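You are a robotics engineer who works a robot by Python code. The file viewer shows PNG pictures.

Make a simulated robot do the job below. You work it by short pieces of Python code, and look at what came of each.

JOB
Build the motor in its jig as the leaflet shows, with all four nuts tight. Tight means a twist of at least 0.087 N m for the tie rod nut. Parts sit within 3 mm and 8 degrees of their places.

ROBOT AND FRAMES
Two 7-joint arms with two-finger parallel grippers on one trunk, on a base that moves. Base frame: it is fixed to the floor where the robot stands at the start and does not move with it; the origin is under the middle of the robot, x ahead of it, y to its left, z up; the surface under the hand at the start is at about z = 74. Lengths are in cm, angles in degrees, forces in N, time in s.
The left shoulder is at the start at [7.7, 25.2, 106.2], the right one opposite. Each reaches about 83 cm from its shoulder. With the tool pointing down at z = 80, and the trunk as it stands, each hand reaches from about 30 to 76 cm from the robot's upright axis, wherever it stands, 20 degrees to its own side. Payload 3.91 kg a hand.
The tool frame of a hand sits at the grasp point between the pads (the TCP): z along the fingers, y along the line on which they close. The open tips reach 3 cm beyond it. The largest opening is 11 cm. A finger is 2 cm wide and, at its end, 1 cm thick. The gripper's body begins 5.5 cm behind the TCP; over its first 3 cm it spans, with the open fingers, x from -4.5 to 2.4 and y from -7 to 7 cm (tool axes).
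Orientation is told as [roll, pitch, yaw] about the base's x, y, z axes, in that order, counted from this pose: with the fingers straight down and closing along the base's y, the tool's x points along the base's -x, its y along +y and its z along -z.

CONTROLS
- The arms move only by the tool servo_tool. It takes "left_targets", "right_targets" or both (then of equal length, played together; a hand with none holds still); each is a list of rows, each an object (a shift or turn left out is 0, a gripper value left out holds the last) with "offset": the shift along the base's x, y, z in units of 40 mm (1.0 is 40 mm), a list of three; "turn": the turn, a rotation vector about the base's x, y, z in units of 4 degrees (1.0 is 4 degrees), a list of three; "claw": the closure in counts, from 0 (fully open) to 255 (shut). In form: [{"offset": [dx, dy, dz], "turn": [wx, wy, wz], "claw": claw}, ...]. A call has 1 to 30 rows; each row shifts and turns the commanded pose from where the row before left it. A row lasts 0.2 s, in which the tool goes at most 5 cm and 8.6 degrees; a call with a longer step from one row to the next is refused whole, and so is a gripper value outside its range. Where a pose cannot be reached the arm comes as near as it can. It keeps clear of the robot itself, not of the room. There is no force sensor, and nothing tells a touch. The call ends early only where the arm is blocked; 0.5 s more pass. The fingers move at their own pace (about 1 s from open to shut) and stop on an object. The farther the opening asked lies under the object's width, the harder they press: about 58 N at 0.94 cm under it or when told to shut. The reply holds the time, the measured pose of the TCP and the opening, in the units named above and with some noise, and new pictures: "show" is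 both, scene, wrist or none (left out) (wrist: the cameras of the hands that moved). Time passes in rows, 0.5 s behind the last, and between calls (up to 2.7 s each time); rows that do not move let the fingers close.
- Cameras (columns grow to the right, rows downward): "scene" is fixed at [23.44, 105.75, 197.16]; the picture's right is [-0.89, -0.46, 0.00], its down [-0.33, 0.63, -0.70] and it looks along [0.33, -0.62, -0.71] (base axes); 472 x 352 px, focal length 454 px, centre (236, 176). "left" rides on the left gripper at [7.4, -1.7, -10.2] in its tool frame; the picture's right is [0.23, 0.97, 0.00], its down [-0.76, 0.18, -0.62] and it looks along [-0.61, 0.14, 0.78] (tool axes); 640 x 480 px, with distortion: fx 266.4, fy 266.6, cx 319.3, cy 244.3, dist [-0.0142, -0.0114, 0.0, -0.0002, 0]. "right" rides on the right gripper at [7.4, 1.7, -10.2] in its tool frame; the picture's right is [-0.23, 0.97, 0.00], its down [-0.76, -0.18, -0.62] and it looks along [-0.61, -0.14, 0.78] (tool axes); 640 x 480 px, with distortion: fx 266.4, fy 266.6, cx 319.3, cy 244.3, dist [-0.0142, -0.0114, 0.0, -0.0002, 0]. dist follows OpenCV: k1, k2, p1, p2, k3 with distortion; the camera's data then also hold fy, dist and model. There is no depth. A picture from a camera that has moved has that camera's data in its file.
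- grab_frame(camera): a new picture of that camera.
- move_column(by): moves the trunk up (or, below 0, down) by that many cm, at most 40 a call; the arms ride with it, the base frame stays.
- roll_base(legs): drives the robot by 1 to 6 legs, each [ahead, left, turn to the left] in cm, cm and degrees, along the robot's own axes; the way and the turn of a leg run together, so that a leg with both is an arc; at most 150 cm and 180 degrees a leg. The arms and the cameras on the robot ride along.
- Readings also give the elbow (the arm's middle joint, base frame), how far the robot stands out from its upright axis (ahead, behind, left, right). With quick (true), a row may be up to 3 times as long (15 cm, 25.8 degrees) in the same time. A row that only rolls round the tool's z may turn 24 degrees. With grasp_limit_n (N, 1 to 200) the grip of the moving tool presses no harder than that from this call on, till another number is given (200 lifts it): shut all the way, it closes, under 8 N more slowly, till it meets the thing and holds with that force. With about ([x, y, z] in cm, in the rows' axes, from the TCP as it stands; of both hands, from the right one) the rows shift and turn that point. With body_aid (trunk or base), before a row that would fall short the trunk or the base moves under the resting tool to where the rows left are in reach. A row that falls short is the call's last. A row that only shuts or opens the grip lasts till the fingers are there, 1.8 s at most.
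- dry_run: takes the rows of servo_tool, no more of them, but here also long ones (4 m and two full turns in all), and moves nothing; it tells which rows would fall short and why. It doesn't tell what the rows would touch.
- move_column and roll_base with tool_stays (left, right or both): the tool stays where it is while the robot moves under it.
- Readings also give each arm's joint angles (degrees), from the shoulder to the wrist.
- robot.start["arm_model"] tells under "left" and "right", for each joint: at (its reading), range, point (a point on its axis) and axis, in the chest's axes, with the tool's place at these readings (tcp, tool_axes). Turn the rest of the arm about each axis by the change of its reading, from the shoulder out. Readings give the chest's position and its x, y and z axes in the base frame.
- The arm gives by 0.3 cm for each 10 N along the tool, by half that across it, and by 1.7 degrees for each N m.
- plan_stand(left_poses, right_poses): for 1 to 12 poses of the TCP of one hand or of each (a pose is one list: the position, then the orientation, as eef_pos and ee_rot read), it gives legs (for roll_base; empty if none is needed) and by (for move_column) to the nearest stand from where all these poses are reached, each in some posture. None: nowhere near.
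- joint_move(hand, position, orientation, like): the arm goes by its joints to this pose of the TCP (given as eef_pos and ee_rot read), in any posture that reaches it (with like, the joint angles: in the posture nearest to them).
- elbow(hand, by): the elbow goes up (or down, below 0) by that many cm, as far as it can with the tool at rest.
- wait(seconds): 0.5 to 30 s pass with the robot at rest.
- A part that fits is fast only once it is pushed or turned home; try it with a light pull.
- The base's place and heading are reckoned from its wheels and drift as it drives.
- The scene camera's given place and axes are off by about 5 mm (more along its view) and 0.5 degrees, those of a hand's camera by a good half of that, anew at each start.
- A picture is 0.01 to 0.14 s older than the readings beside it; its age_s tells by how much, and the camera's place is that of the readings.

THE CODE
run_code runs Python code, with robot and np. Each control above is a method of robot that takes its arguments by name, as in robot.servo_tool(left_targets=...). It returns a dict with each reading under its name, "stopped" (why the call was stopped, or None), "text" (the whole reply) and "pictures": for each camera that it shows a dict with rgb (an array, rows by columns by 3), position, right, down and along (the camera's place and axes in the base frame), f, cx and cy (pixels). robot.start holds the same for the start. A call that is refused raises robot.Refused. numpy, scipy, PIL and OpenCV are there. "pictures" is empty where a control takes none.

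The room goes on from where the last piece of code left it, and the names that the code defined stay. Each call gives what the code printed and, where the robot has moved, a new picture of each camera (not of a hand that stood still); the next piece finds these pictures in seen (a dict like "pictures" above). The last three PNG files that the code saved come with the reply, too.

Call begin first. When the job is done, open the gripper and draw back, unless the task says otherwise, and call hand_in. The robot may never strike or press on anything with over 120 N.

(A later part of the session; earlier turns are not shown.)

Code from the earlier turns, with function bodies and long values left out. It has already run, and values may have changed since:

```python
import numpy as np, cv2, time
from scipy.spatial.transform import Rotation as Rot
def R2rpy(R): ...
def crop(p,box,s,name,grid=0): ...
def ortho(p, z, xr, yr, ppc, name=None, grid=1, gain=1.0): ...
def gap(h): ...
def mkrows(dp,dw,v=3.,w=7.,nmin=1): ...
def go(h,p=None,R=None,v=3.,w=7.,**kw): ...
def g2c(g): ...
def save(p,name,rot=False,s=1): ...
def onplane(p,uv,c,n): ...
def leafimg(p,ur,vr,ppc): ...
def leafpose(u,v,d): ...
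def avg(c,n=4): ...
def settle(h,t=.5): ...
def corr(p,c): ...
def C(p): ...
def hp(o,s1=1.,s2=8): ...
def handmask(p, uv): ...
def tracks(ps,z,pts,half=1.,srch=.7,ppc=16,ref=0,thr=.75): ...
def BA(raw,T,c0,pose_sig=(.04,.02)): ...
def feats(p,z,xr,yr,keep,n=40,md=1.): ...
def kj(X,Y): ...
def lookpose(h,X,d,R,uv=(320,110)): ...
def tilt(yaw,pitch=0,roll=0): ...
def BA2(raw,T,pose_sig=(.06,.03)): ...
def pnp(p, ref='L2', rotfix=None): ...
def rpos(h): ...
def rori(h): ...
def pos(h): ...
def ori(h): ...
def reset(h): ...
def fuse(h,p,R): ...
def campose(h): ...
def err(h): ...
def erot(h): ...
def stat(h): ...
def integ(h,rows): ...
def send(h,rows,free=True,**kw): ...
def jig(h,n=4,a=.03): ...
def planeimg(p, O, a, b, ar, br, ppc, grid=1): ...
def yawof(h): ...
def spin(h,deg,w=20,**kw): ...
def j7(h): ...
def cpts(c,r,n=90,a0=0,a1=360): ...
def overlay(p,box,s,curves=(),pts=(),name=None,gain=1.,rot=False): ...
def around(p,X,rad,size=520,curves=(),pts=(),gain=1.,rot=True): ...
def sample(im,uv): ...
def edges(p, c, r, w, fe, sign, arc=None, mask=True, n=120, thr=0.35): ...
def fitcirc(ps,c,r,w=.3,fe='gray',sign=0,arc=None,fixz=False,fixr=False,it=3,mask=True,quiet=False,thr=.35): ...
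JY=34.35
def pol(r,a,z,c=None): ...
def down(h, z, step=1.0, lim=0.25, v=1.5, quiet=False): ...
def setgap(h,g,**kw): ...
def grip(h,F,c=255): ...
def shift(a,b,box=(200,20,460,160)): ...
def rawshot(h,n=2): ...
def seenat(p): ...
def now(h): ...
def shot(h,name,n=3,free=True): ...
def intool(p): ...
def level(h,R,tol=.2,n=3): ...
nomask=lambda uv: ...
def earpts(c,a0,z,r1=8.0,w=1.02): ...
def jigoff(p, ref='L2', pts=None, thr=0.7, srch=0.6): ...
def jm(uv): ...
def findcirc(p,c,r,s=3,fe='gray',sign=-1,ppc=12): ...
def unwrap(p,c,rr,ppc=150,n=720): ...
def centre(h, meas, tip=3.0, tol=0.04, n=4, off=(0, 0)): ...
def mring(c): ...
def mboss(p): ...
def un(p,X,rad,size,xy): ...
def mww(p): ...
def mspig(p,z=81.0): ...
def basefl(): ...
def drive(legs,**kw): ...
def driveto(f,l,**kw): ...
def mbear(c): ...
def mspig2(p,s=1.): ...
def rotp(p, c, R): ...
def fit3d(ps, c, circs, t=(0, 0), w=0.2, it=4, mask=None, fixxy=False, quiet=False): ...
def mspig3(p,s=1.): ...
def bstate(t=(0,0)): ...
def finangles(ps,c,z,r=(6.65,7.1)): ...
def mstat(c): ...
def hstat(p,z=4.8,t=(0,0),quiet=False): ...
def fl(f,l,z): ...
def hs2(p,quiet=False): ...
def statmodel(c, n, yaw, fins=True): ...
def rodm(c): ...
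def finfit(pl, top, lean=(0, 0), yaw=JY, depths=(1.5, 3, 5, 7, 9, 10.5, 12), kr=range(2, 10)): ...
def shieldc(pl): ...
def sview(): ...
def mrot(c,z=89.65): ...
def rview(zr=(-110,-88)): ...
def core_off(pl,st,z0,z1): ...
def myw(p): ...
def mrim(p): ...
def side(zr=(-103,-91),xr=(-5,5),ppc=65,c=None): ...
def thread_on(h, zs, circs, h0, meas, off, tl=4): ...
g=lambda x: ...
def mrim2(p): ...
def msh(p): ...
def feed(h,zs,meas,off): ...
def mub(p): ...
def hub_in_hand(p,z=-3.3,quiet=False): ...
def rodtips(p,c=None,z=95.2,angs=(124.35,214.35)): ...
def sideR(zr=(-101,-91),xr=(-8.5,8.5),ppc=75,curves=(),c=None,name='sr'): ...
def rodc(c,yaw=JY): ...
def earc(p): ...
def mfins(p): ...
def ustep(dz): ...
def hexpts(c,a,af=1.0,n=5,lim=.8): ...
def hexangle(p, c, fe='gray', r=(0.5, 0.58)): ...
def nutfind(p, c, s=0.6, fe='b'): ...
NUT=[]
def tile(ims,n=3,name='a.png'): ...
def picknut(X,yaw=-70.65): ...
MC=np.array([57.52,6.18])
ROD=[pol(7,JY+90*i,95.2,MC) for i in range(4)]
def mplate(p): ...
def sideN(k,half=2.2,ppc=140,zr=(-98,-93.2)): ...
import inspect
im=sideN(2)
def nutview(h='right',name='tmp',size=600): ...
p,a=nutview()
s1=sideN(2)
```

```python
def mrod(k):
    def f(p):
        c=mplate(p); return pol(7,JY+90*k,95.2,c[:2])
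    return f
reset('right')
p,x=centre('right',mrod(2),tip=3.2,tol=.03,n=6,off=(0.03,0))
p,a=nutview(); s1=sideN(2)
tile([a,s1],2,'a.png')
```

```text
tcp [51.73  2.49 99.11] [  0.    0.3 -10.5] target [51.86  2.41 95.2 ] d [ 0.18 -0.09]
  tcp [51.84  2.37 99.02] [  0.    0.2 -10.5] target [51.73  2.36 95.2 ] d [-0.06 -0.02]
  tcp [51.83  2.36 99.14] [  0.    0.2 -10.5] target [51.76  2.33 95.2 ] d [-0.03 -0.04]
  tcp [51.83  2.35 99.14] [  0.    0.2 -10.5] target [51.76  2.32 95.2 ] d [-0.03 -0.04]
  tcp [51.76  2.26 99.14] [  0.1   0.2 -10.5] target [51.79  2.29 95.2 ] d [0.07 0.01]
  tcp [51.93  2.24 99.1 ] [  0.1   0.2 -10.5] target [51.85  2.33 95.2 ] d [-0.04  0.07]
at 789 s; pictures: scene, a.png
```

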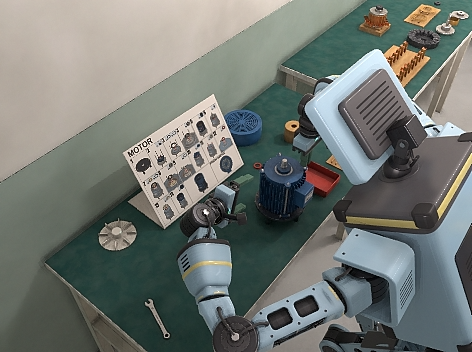

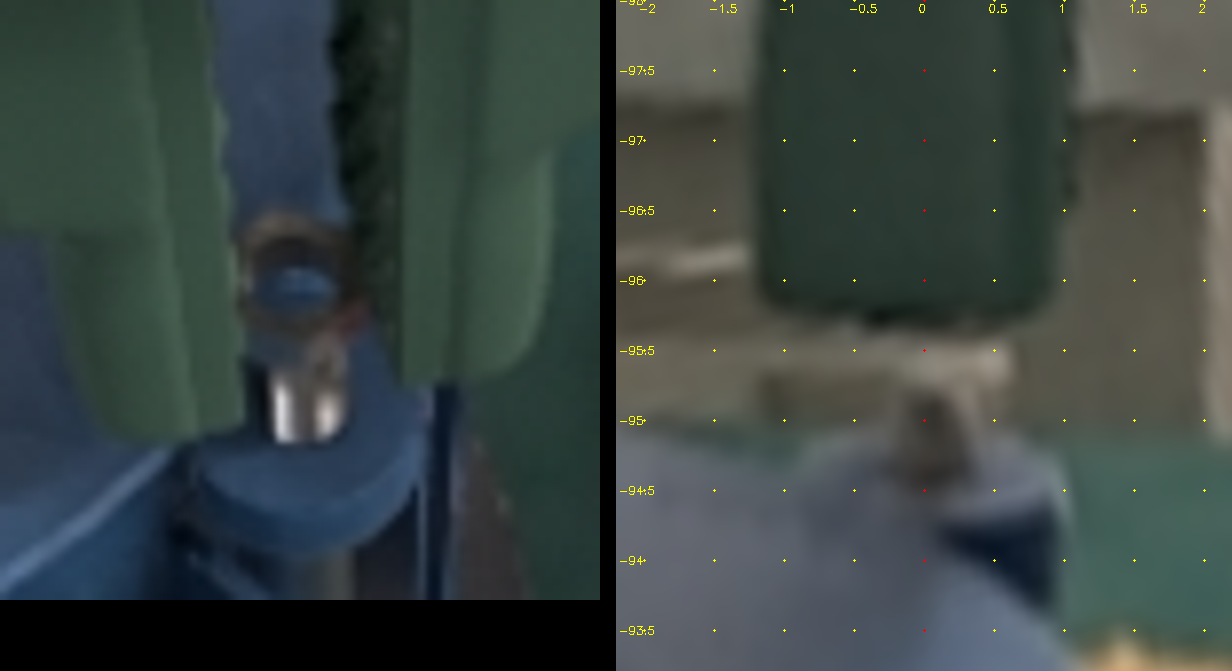

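```python
send('right',mkrows((-.08,-.07,-.35),(0,0,0)),free=False)
p,a=nutview(); s1=sideN(2); x=mrod(2)(p); c=p['tcp']+p['R']@np.array([0,0,3.2]); print(p['tcp'],x[:2]-c[:2])
tile([a,s1],2,'a.png')
```

```text
[51.81  2.27 98.7 ] [-0.03  0.11]
at 789 s; pictures: scene, right, a.png
```

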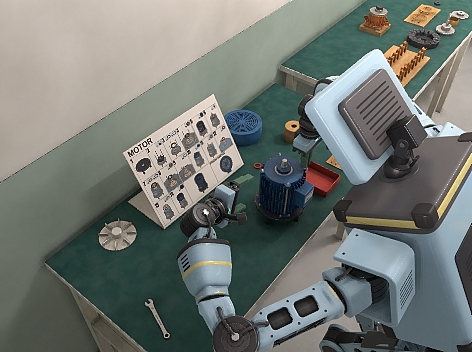

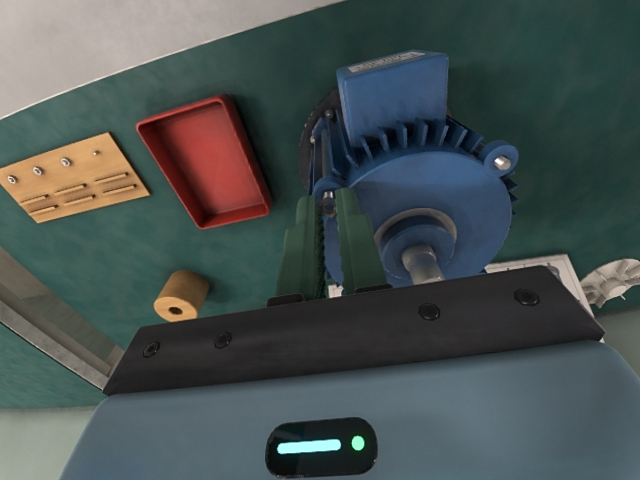

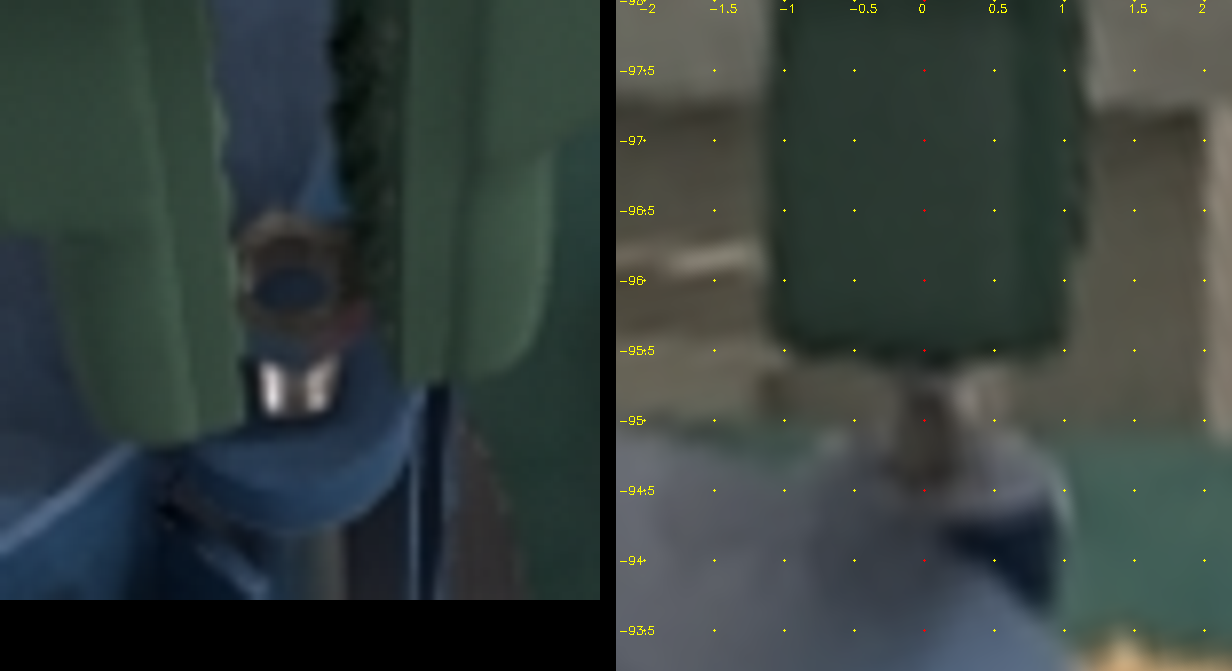

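```python
def look2(k,h='right',name='tmp'):
    p,a=nutview(h,name,size=480); s1=sideN(k,half=1.8,ppc=120,zr=(-97.3,-93.3))
    try:
        x=mrod(k)(p); c=p['tcp']+p['R']@np.array([0,0,3.2]); d=(x[:2]-c[:2]).round(2)
    except Exception as e: d=None
    print('tcp',p['tcp'].round(2),'d',d,'est',pos(h).round(2),'err',err(h).round(2),erot(h).round(1),'gap',round(gap(h),2),'j7',round(j7(h)))
    return [a,s1]
ims=[]
for dz in (-.28,-.25):
    send('right',mkrows((0,0,dz),(0,0,0)),free=False); ims+=look2(2)
tile(ims,4,'a.png')
```

```text
tcp [51.78  2.13 98.49] d [0.01 0.21] est [51.79  2.19 98.5 ] err [-0.02 -0.2  -0.  ] [-0.  -0.1 -0. ] gap 0.91 j7 -94
tcp [51.81  2.17 98.33] d [0.06 0.14] est [51.79  2.19 98.25] err [ 0.04 -0.1   0.09] [ 0.2 -0.2 -0.1] gap 0.89 j7 -94
at 790 s; pictures: scene, right, a.png
```

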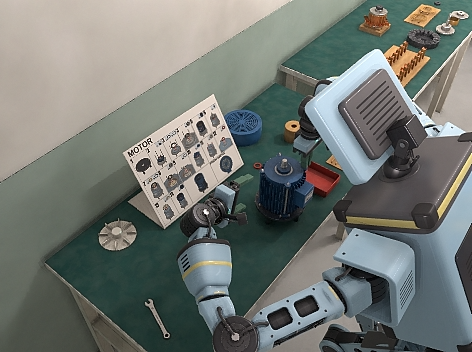

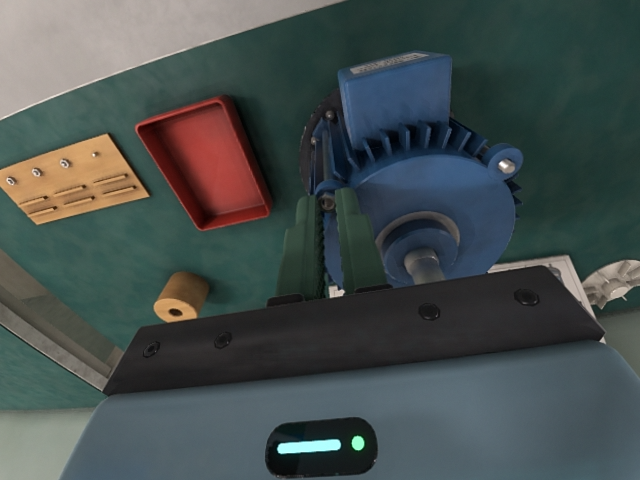

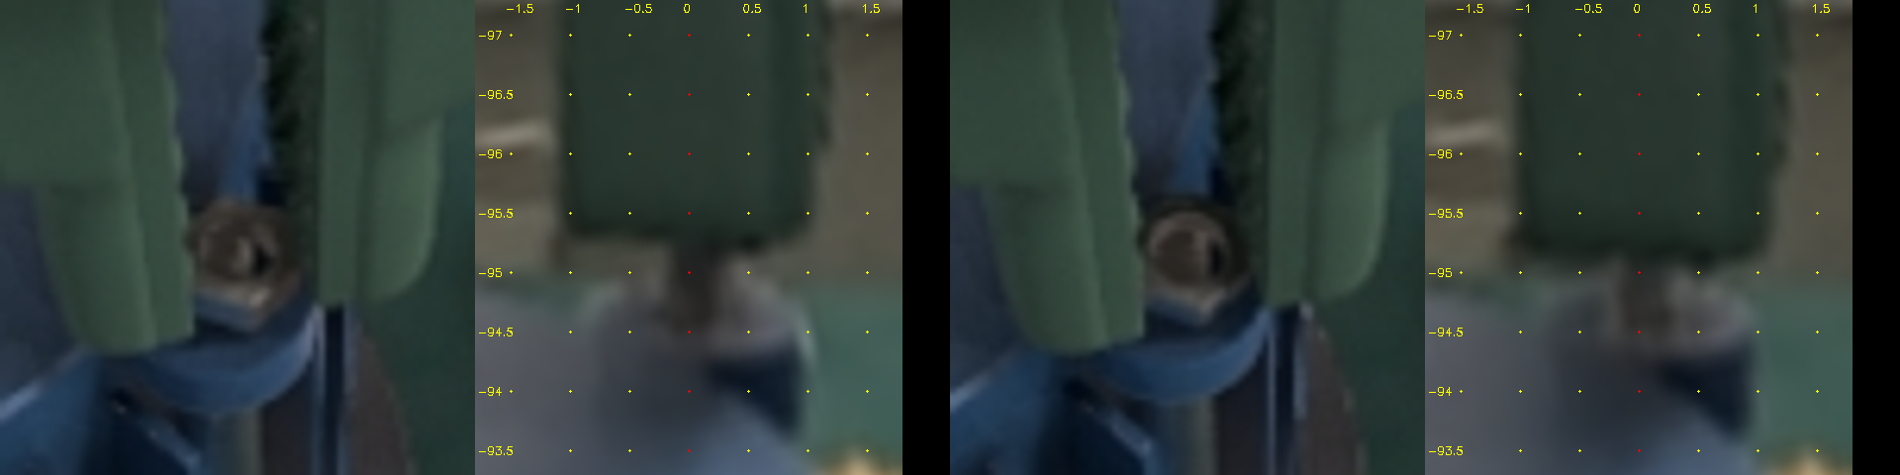

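```python
def nz(p,size=600,gain=1.8,rad=1.1,curves=()):
    X=p['tcp']+p['R']@np.array([0,0,3.0]); return around(p,X,rad,size=size,gain=gain,curves=curves)
p=shot('right','n0b')
p0=C('n0a')
def rodmodel(c,z0=94.46,z1=95.2): return [cpts((*c[:2],z0),.3,24),cpts((*c[:2],z1),.3,24),cpts((*c[:2],z0),.94,48)]
x=mrod(2)(p)
tile([nz(p0),nz(p),nz(p,curves=rodmodel(x+np.array([0.03,-.11,0])))],3,'a.png')
```

```text
at 790 s; pictures: a.png
```

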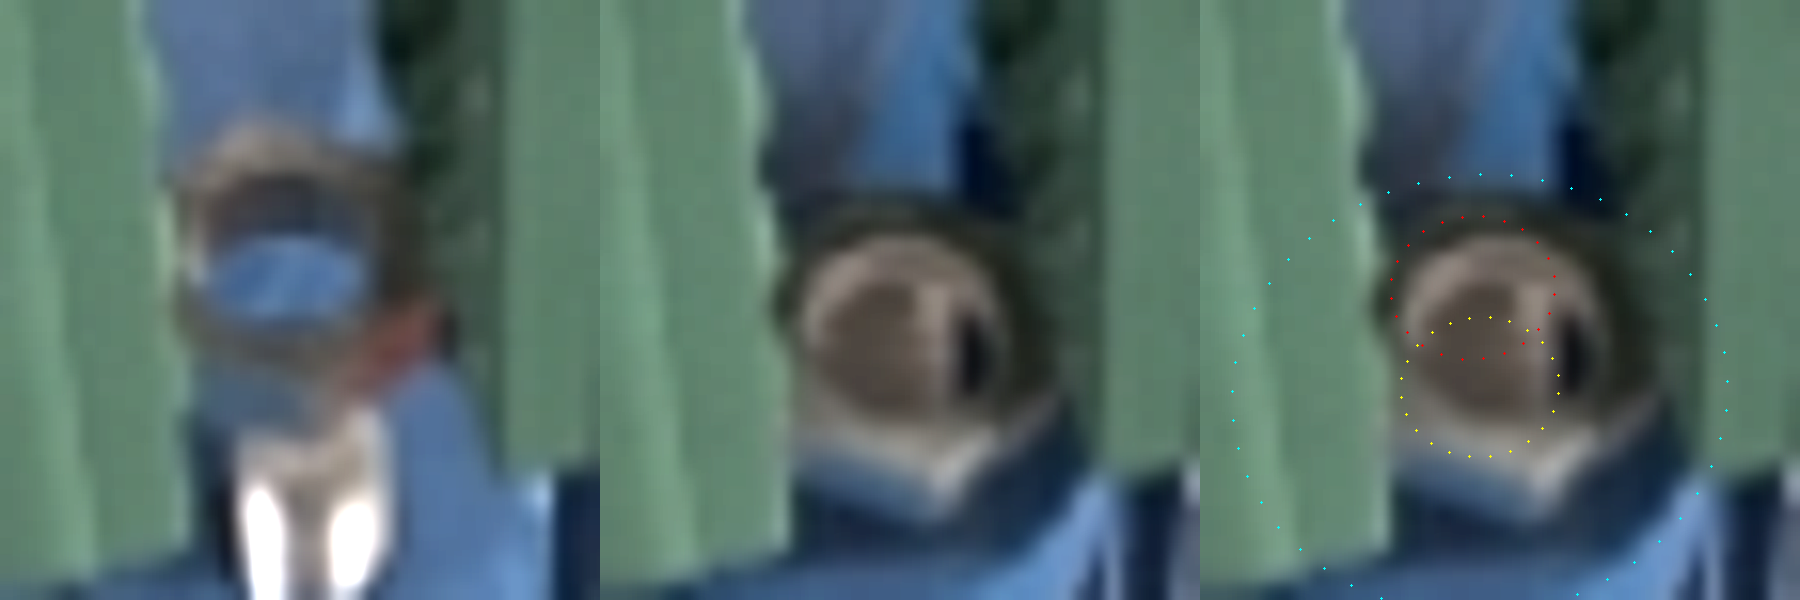

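```python
ims=[nz(p,size=460)]; ss=[sideN(2,half=1.8,ppc=120,zr=(-97.3,-93.3))]
for dz in (.25,.25):
    send('right',mkrows((0,0,dz),(0,0,0)),free=False); r=look2(2,name='tmp'); ims.append(nz(C('tmp'),size=460)); ss.append(r[1])
tile(ims+ss,3,'a.png')
```

```text
tcp [51.77  2.13 98.48] d [0.03 0.24] est [51.79  2.19 98.5 ] err [-0.07 -0.13  0.01] [ 0.2 -0.1 -0. ] gap 0.89 j7 -94
tcp [51.84  2.15 98.68] d [-0.07  0.2 ] est [51.79  2.19 98.75] err [ 0.12 -0.13 -0.07] [ 0.2 -0.1 -0. ] gap 0.89 j7 -94
at 791 s; pictures: scene, right, a.png
```

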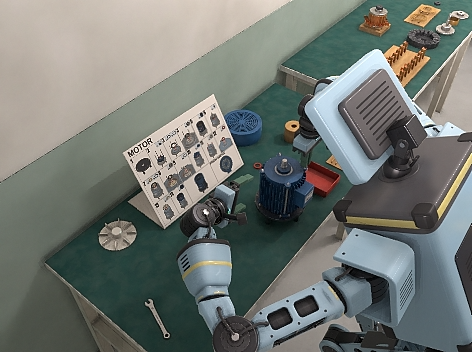

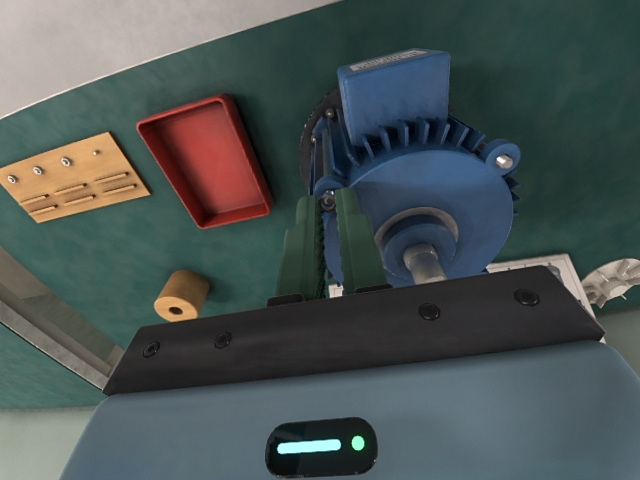

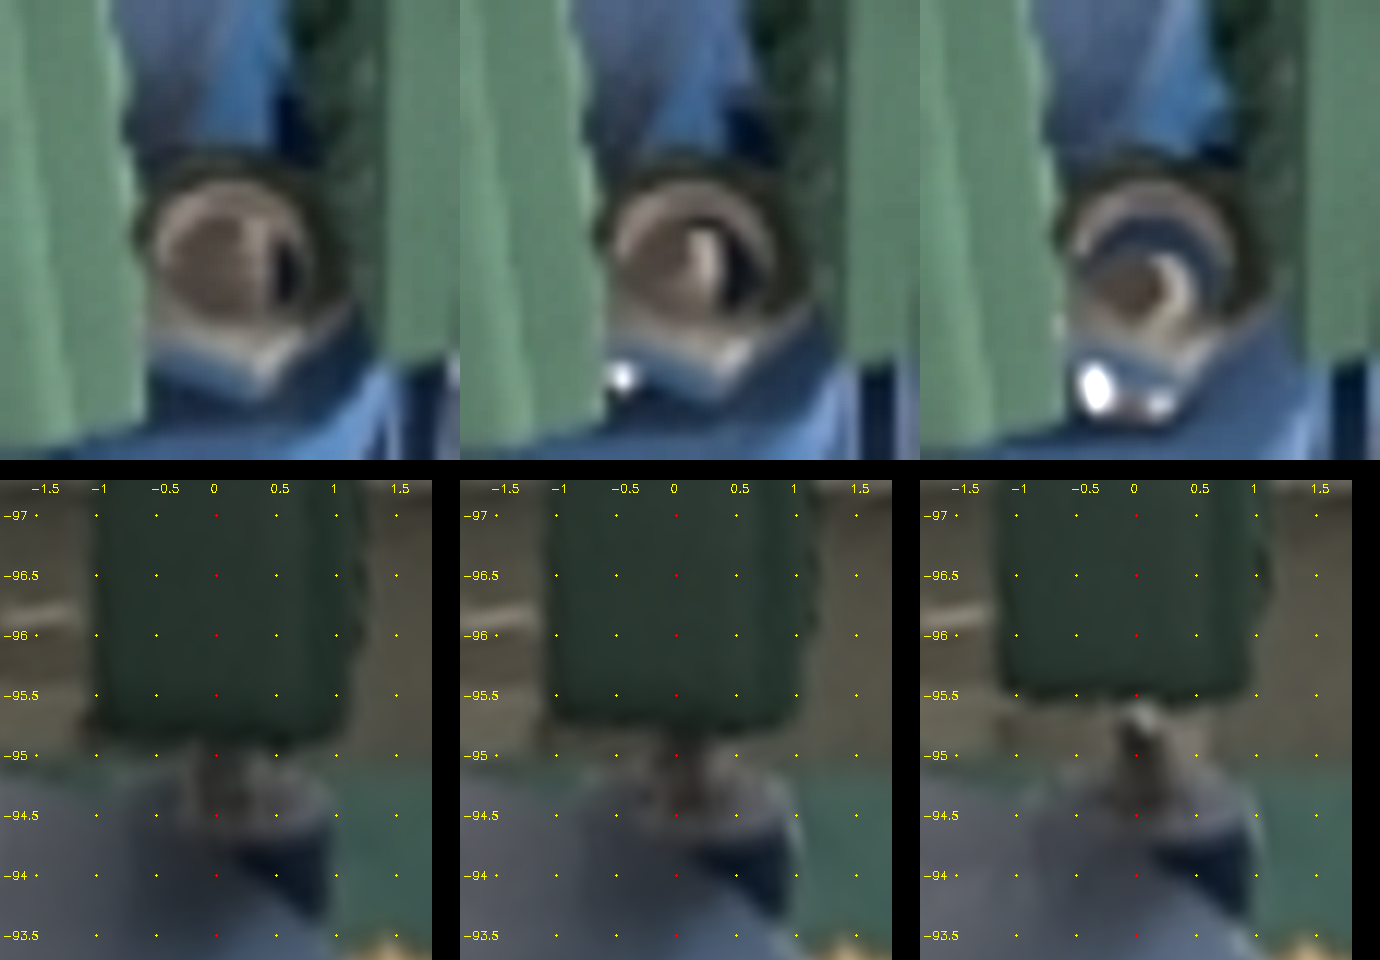

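```python
send('right',mkrows((0,0,1.5),(0,0,0)),free=False)
p=shot('right','n0c')
def nutmodel(p,x=0,y=0,z=2.8,pitch=0,th=.5,a0=0):
    Rm=Rot.from_euler('y',pitch,degrees=True).as_matrix() if 'Rot' in globals() else None
    from scipy.spatial.transform import Rotation as RR_
    Rm=RR_.from_euler('y',pitch,degrees=True).as_matrix()
    out=[]
    for dz in (0,th):
        V=np.array([[.577*np.cos(np.radians(a0+60*i)),.577*np.sin(np.radians(a0+60*i)),dz-th/2] for i in range(7)])
        P=np.vstack([V[i]+(V[i+1]-V[i])*t for i in range(6) for t in np.linspace(0,1,6)])
        Hh=np.array([[.33*np.cos(t),.33*np.sin(t),dz-th/2] for t in np.linspace(0,6.28,20)])
        P=np.vstack([P,Hh])@Rm.T+np.array([x,y,z+th/2])
        out.append(p['tcp']+P@p['R'].T)
    return out
L=[C(n) for n in ('ng0','ng1','ng2','n0a','n0c')]
tile([nz(q,size=380) for q in L]+[nz(q,size=380,curves=nutmodel(q)) for q in L],5,'a.png')
```

```text
at 792 s; pictures: scene, right, a.png
```

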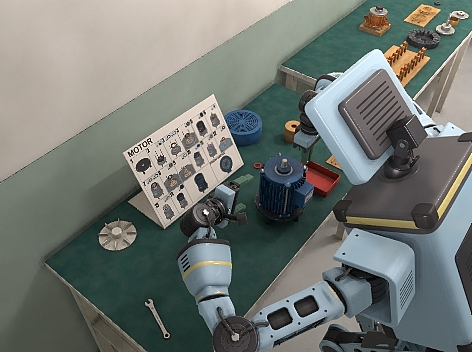

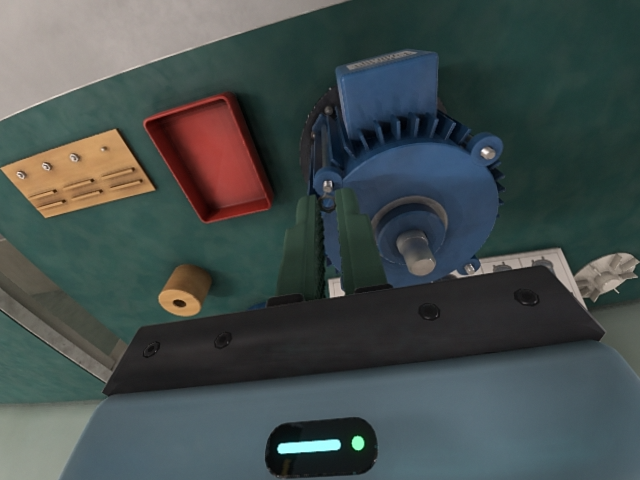

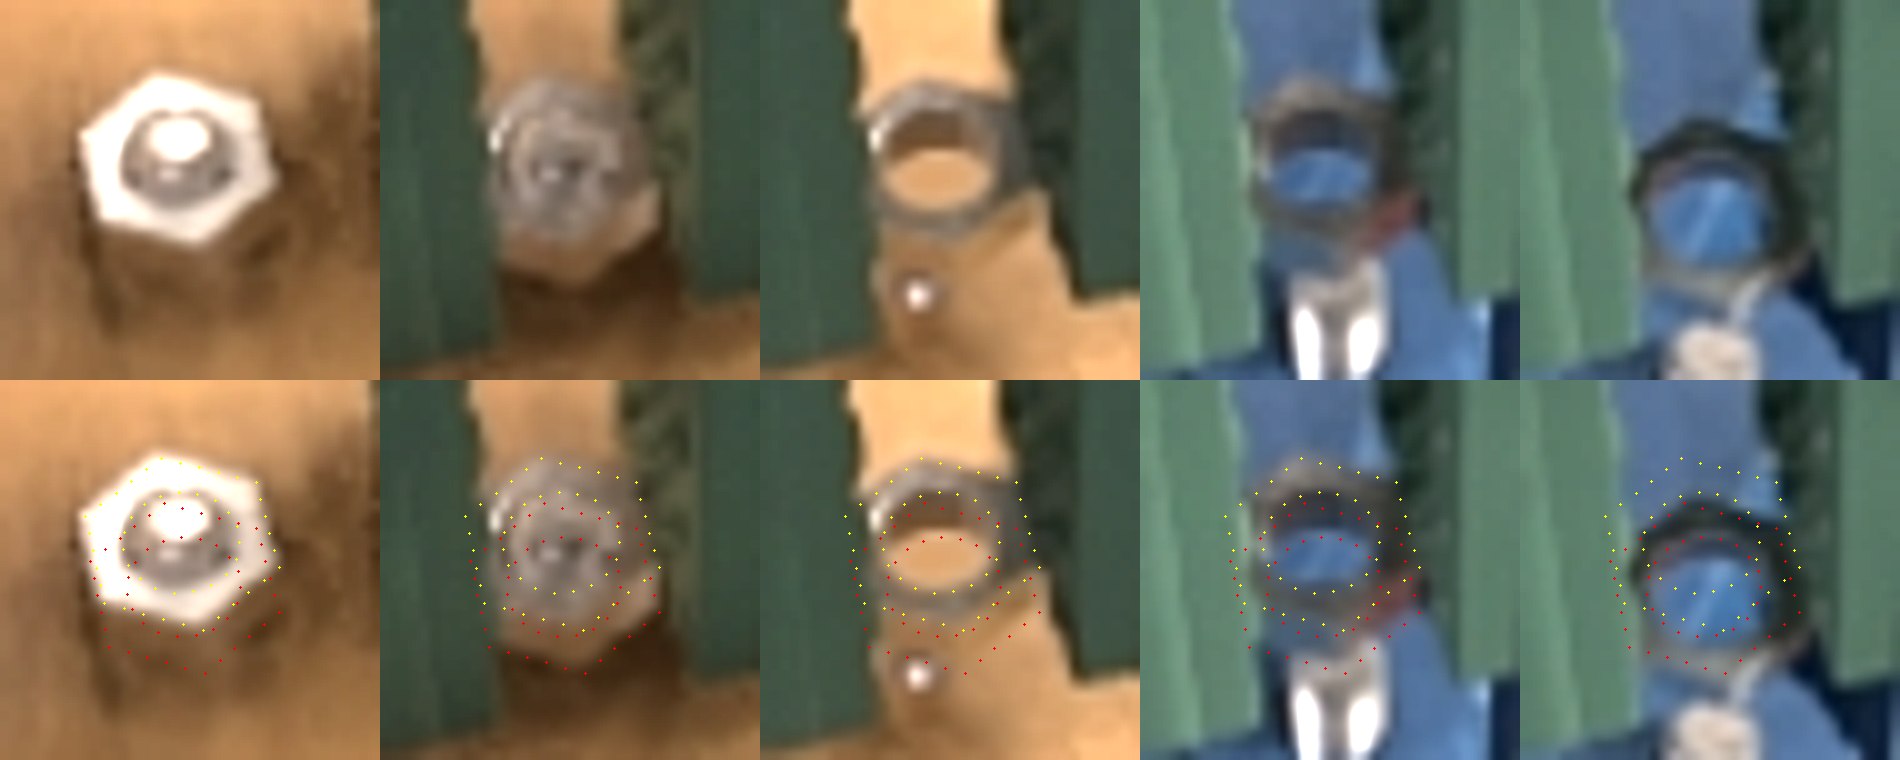

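```python
print(NUT)
reset('right')
go('right',(51.7,2.2,104)); 
go('right',(45,-15,104),tilt(-45)); go('right',(*NUT[0][:2],90),tilt(-70.65)); go('right',(*NUT[0][:2],79.6),v=2); settle('right'); level('right',tilt(-70.65),.25)
p=shot('right','nb0'); stat('right')
X=np.r_[NUT[0][:2],75.15]
tile([nz(p,rad=2.2,gain=1.0,curves=[cpts((*X[:2],74.65),.2,12),cpts((*X[:2],75.35),.2,12)]),nz(p,gain=1.2,curves=nutmodel(p,x=.17,pitch=-15))],2,'a.png')
```

```text
[array([ 43.56, -26.26,  75.1 ]), array([ 42.64, -31.18,  75.14]), array([ 41.71, -36.08,  75.16]), array([ 40.8 , -41.  ,  75.16])]
right est [ 43.45 -26.32  79.57] [ -0.3  -0.1 -70.7] err [-0.01  0.08 -0.12] [ 0.  -0.1  0.1] gap 0.89 j [114.  80. -96. 124. -99.  80. -73.] t 799.9
at 800 s; pictures: scene, right, a.png
```

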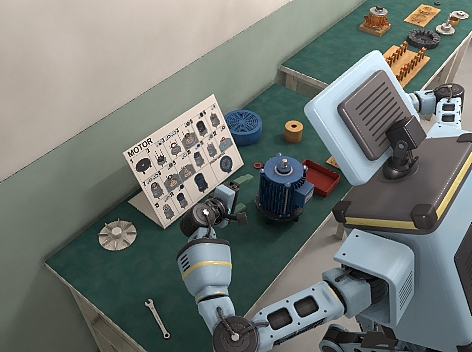

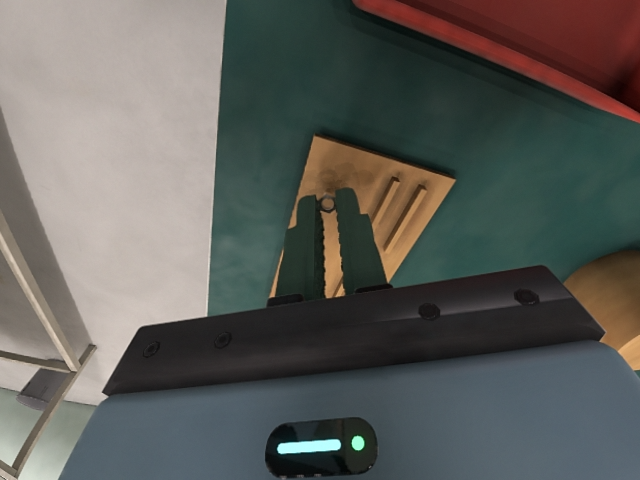

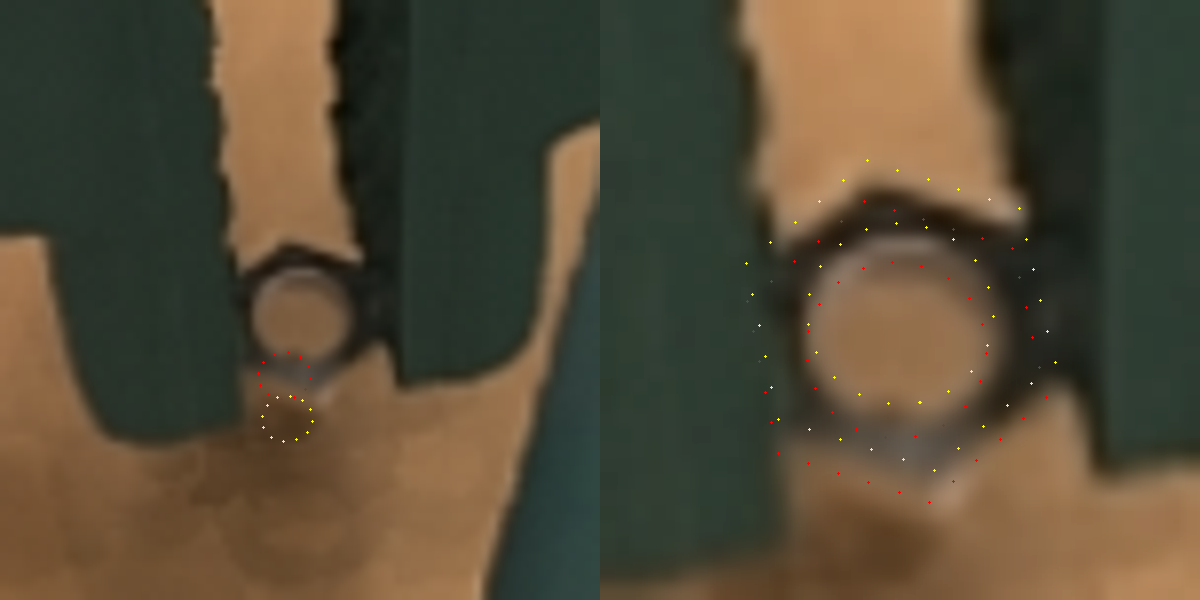

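```python
SP=(NUT[0][:2]+NUT[1][:2])/2
go('right',(*SP,79.6)); go('right',(*SP,78.5),v=1); settle('right')
ims=[]
for z in (78.5,78.3,78.1,77.95,77.85):
    send('right',mkrows((0,0,z-pos('right')[2]),(0,0,0)),free=False)
    p=shot('right','tmp'); print(z,p['tcp'].round(2),err('right').round(2),erot('right').round(1),round(gap('right'),2))
    ims.append(nz(p,size=380,gain=1.2,curves=nutmodel(p)))
tile(ims,5,'a.png')
```

```text
78.5 [ 43.19 -28.65  78.43] [ 0.12  0.02 -0.1 ] [-0. -0.  0.] 0.89
78.3 [ 43.15 -28.67  78.26] [0.07 0.04 0.03] [-0. -0.  0.] 0.89
78.1 [ 43.17 -28.72  78.02] [ 0.02 -0.08 -0.08] [-0. -0.  0.] 0.89
77.95 [ 43.17 -28.72  77.96] [ 0.01 -0.08  0.04] [-0. -0.  0.] 0.89
77.85 [ 43.17 -28.72  77.93] [ 0.01 -0.08  0.13] [-0. -0.  0.] 0.89
at 804 s; pictures: scene, right, a.png
```

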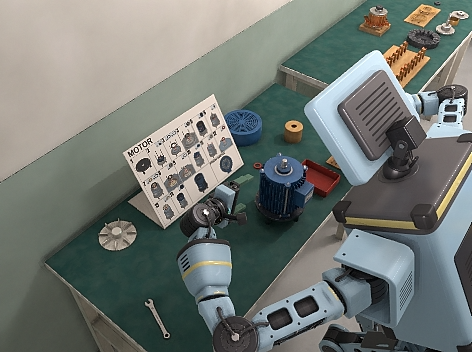

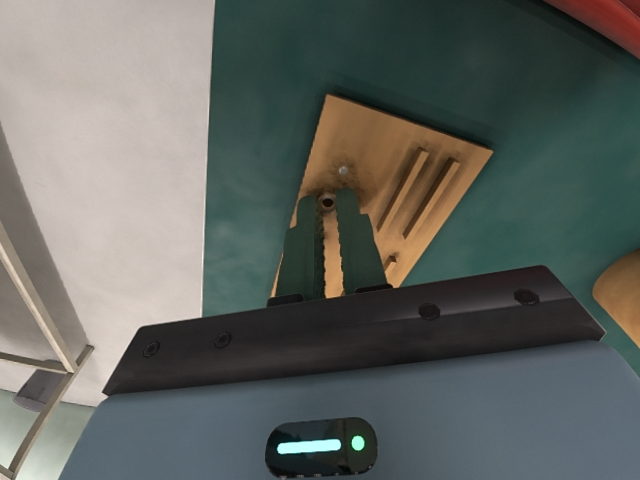

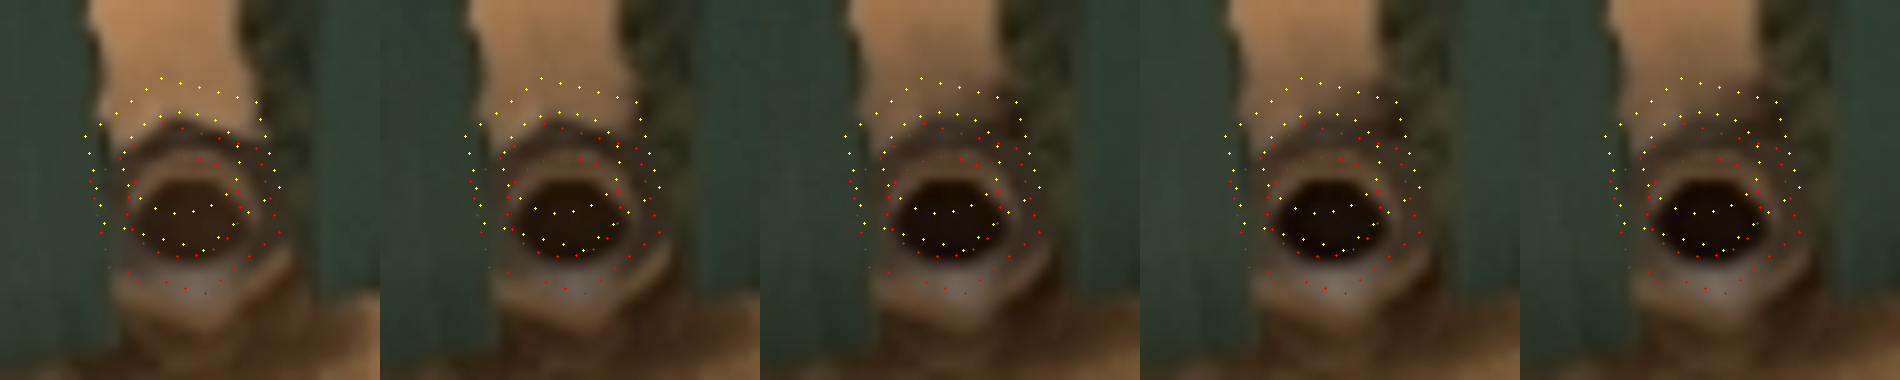

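```python
send('right',mkrows((0,0,.08),(0,0,0)),free=False)
p0=shot('right','tmp'); 
setgap('right',2.0,grasp_limit_n=200); settle('right')
p=shot('right','nb1'); print(p['tcp'],gap('right'))
x=nutfind(p,(*SP,75.15),.8); print(x,'in tool',p['R'].T@(x-p['tcp']), hexangle(p,x,'b'))
tile([nz(p0,size=500,gain=1.2,curves=nutmodel(p0)),nz(p,size=500,gain=1.0,curves=nutmodel(p))],2,'a.png')
```

```text
[ 43.17 -28.62  77.86] 2.03
[ 43.09 -28.38  75.15] in tool [0.26 0.01 2.71] (np.float64(18.166939617079883), np.float64(8.786721716445753))
at 805 s; pictures: scene, right, a.png
```

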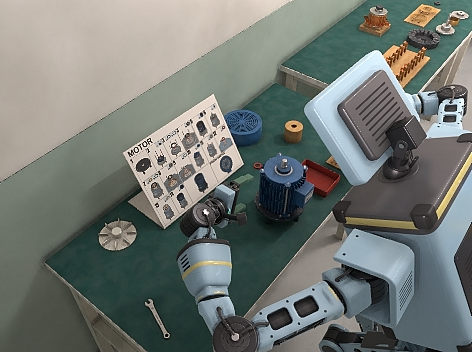

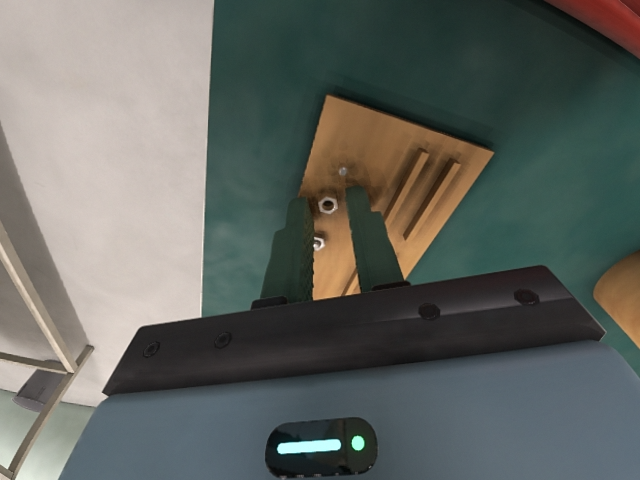

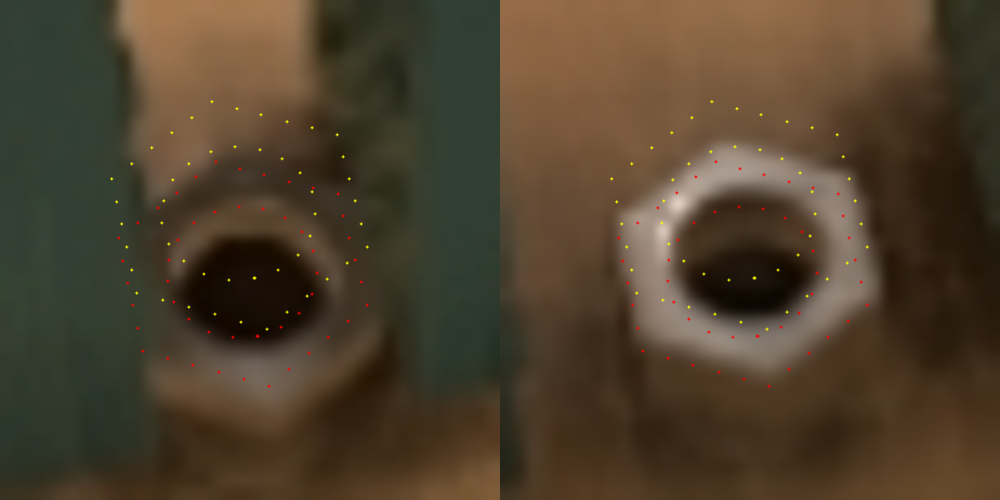

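```python
reset('right'); send('right',mkrows((0,0,.25),(0,0,0)))
X=x.copy()
p,x=centre('right',lambda p:nutfind(p,(*X[:2],75.15),.6),tol=.03,n=7)
send('right',mkrows((0,0,77.86-pos('right')[2]),(0,0,0)),free=False)
p=shot('right','ng0'); x=nutfind(p,(*X[:2],75.15)); print(p['tcp'],'in tool',p['R'].T@(x-p['tcp']))
tile([nz(p,size=500,gain=1.0,curves=nutmodel(p,z=2.72))],1,'a.png')
```

```text
tcp [ 43.2  -28.61  78.12] [ -0.3  -0.1 -70.7] target [ 43.12 -28.39  75.15] d [-0.06  0.22]
  tcp [ 43.16 -28.42  78.14] [ -0.2  -0.1 -70.7] target [ 43.15 -28.34  75.15] d [-0.01  0.09]
  tcp [ 43.14 -28.39  78.14] [ -0.3  -0.1 -70.7] target [ 43.17 -28.42  75.15] d [ 0.05 -0.01]
  tcp [ 43.16 -28.43  78.08] [ -0.2  -0.1 -70.7] target [ 43.1  -28.47  75.15] d [-0.05 -0.03]
  tcp [ 43.15 -28.44  78.08] [ -0.2  -0.1 -70.7] target [ 43.1  -28.47  75.15] d [-0.04 -0.02]
  tcp [ 43.09 -28.4   78.07] [ -0.3  -0.1 -70.7] target [ 43.1  -28.37  75.15] d [0.02 0.04]
  tcp [ 43.09 -28.39  78.07] [ -0.3  -0.1 -70.7] target [ 43.1  -28.37  75.15] d [0.02 0.03]
[ 43.09 -28.38  77.91] in tool [0.01 0.03 2.76]
at 809 s; pictures: scene, a.png
```

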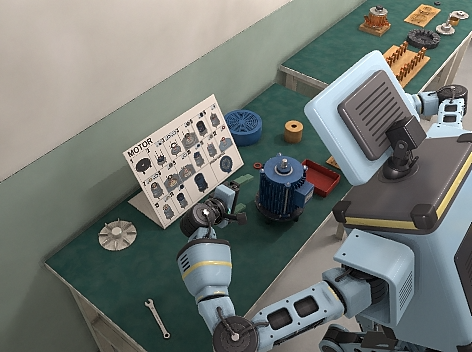

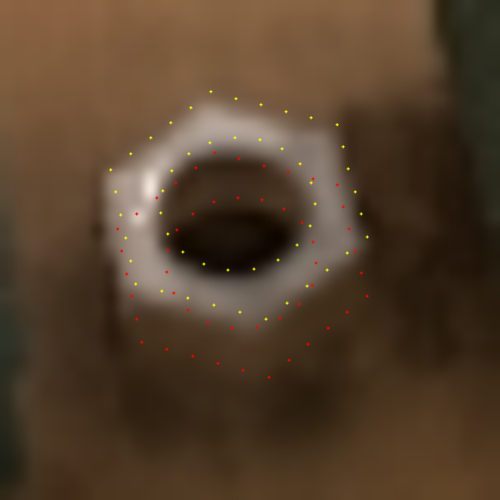

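```python
grip('right',35); p0=shot('right','ng1')
send('right',mkrows((0,0,1.5),(0,0,0),v=.5)); settle('right'); p1=shot('right','ng2')
go('right',(*SP,90)); go('right',(45,-15,104),tilt(-45)); go('right',(51.8,2.25,104),tilt(-10.6)); go('right',(51.8,2.25,99.6),v=2); settle('right'); level('right',tilt(-10.6),.2)
p2=shot('right','n0d'); stat('right')
tile([nz(q,size=460,gain=1.3,curves=nutmodel(q,z=2.76)) for q in (p0,p1,p2)],3,'a.png')
```

```text
grip gap 0.92
right est [51.81  2.15 99.64] [  0.1   0.1 -10.6] err [ 0.06 -0.02  0.09] [-0. -0.  0.] gap 0.92 j [134.  29. -82. 112. -74.  99. -94.] t 818.7
at 819 s; pictures: scene, right, a.png
```

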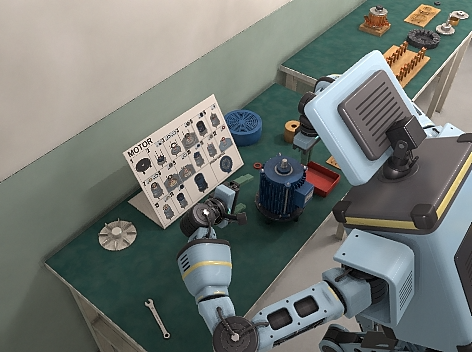

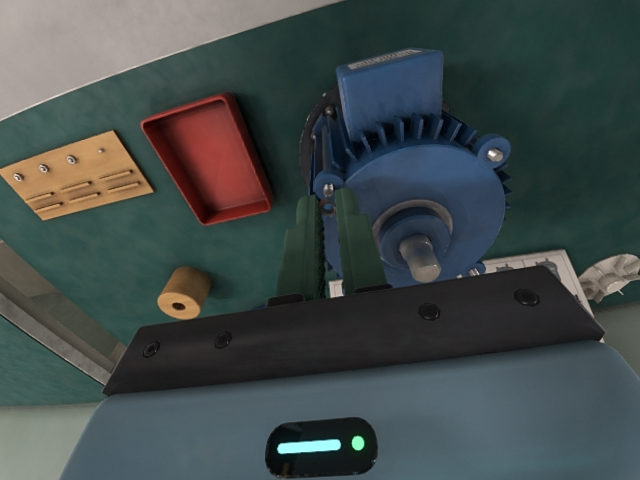

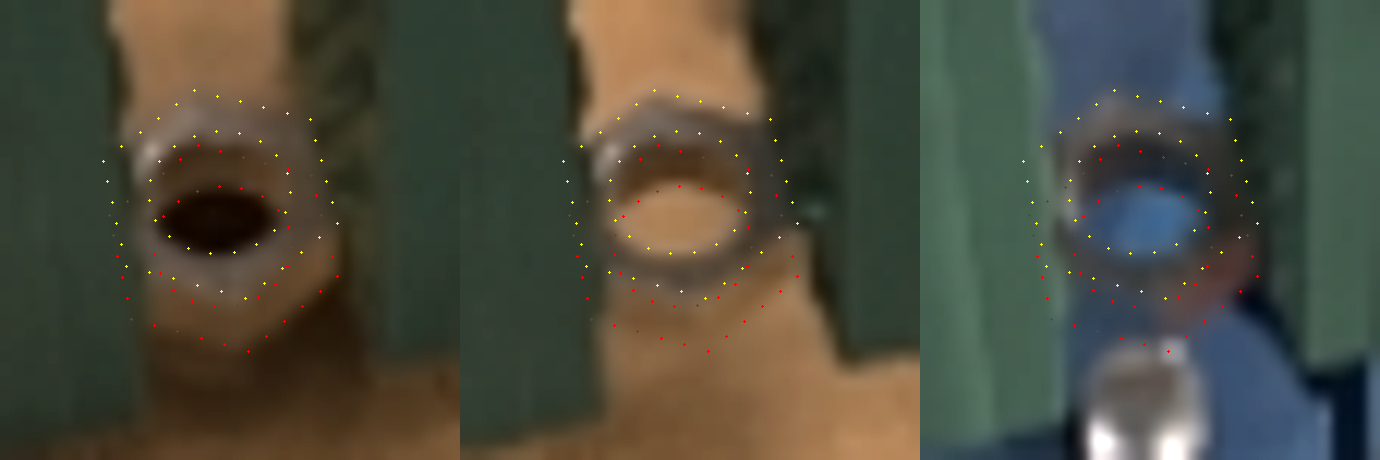

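```python
reset('left'); pl=shot('left','sl'); p=shot('right','n0d'); x=mrod(2)(p); print(x,p['tcp'])
def rodm(c,z1=95.2): return [cpts((*c[:2],94.46),.3,16),np.vstack([cpts((*c[:2],z1),.19,12),cpts((*c[:2],z1-.11),.3,16)]),cpts((*c[:2],94.46),.94,40)]
xx=x+np.array([.03,-.11,0])
tile([around(p,xx,1.5,size=600,curves=rodm(xx),gain=1.2),planeimg(p,(*xx[:2],95.2),(1,0,0),(0,-1,0),(-1.2,1.2),(-1.2,1.2),250,grid=.2),sideN(2,half=1.2,ppc=250,zr=(-96.4,-94))],3,'a.png')
```

```text
[51.79  2.38 95.2 ] [51.86  2.17 99.67]
at 819 s; pictures: a.png
```

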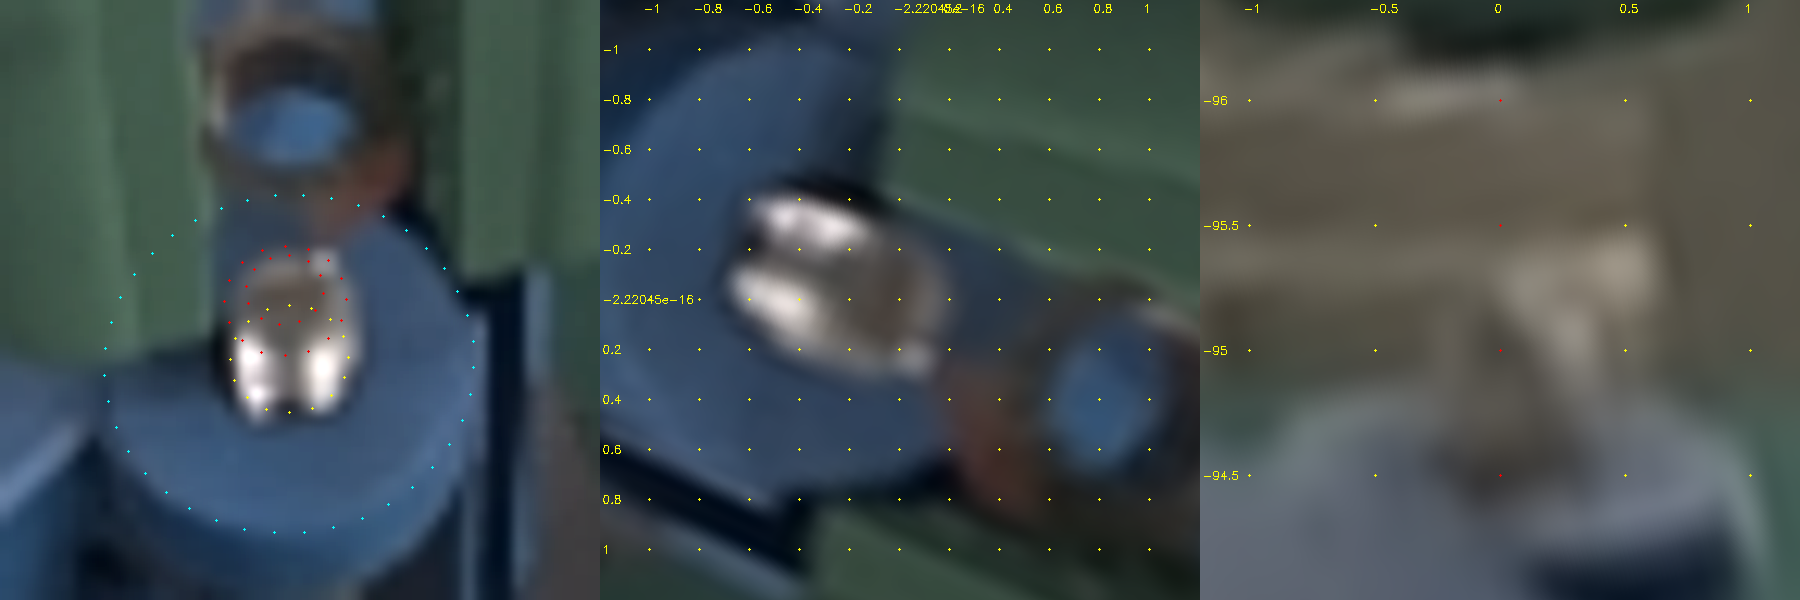

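```python
RB={2:np.array([.02,-.13,0])}
def mr(k): return lambda p: mrod(k)(p)+RB.get(k,np.zeros(3))
def dd(p,k,off=(0.02,0)):
    return (mr(k)(p)-(p['tcp']+p['R']@np.array([off[0],off[1],3.2])))[:2]
reset('right')
send('right',mkrows((0,0,98.95-pos('right')[2]),(0,0,0)),free=False)
p,x=centre('right',mr(2),tip=3.2,tol=.035,n=6,off=(0.02,0))
ims=[]
for z in (98.7,98.55,98.4,98.25):
    d=dd(p,2)
    send('right',mkrows((*(d*.6),z-pos('right')[2]),(0,0,0)),free=False)
    p=shot('right','tmp'); print(z,p['tcp'].round(2),'d',dd(p,2).round(2),err('right').round(2),erot('right').round(1),round(gap('right'),2))
    ims.append(nz(p,size=460,gain=1.6,curves=nutmodel(p,z=2.76)))
tile(ims,4,'a.png')
```

```text
tcp [51.83  2.13 98.87] [  0.    0.1 -10.6] target [51.8  2.2 95.2] d [-0.    0.06]
  tcp [51.82  2.15 98.87] [  0.1   0.1 -10.6] target [51.81  2.21 95.2 ] d [0.02 0.05]
  tcp [51.92  2.2  98.89] [  0.2   0.2 -10.7] target [51.82  2.23 95.2 ] d [-0.08  0.02]
  tcp [51.84  2.19 98.84] [  0.1   0.2 -10.7] target [51.78  2.13 95.2 ] d [-0.04 -0.07]
  tcp [51.79  2.18 98.91] [  0.1   0.1 -10.6] target [51.84  2.21 95.2 ] d [0.08 0.02]
  tcp [51.81  2.19 98.91] [  0.1   0.1 -10.6] target [51.84  2.21 95.2 ] d [0.06 0.01]
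98.7 [51.87  2.25 98.69] d [-0.08 -0.03] [0.02 0.05 0.01] [0. 0. 0.] 0.92
98.55 [51.83  2.21 98.55] d [ 0. -0.] [ 0.01 -0.03  0.1 ] [0. 0. 0.] 0.92
98.4 [51.8   2.23 98.35] d [-0.   -0.03] [-0.02  0.03 -0.04] [0. 0. 0.] 0.92
98.25 [51.83  2.14 98.39] d [-0.03  0.04] [-0.05 -0.06  0.24] [-0.  -0.1 -0. ] 0.0
at 823 s; pictures: scene, right, a.png
```

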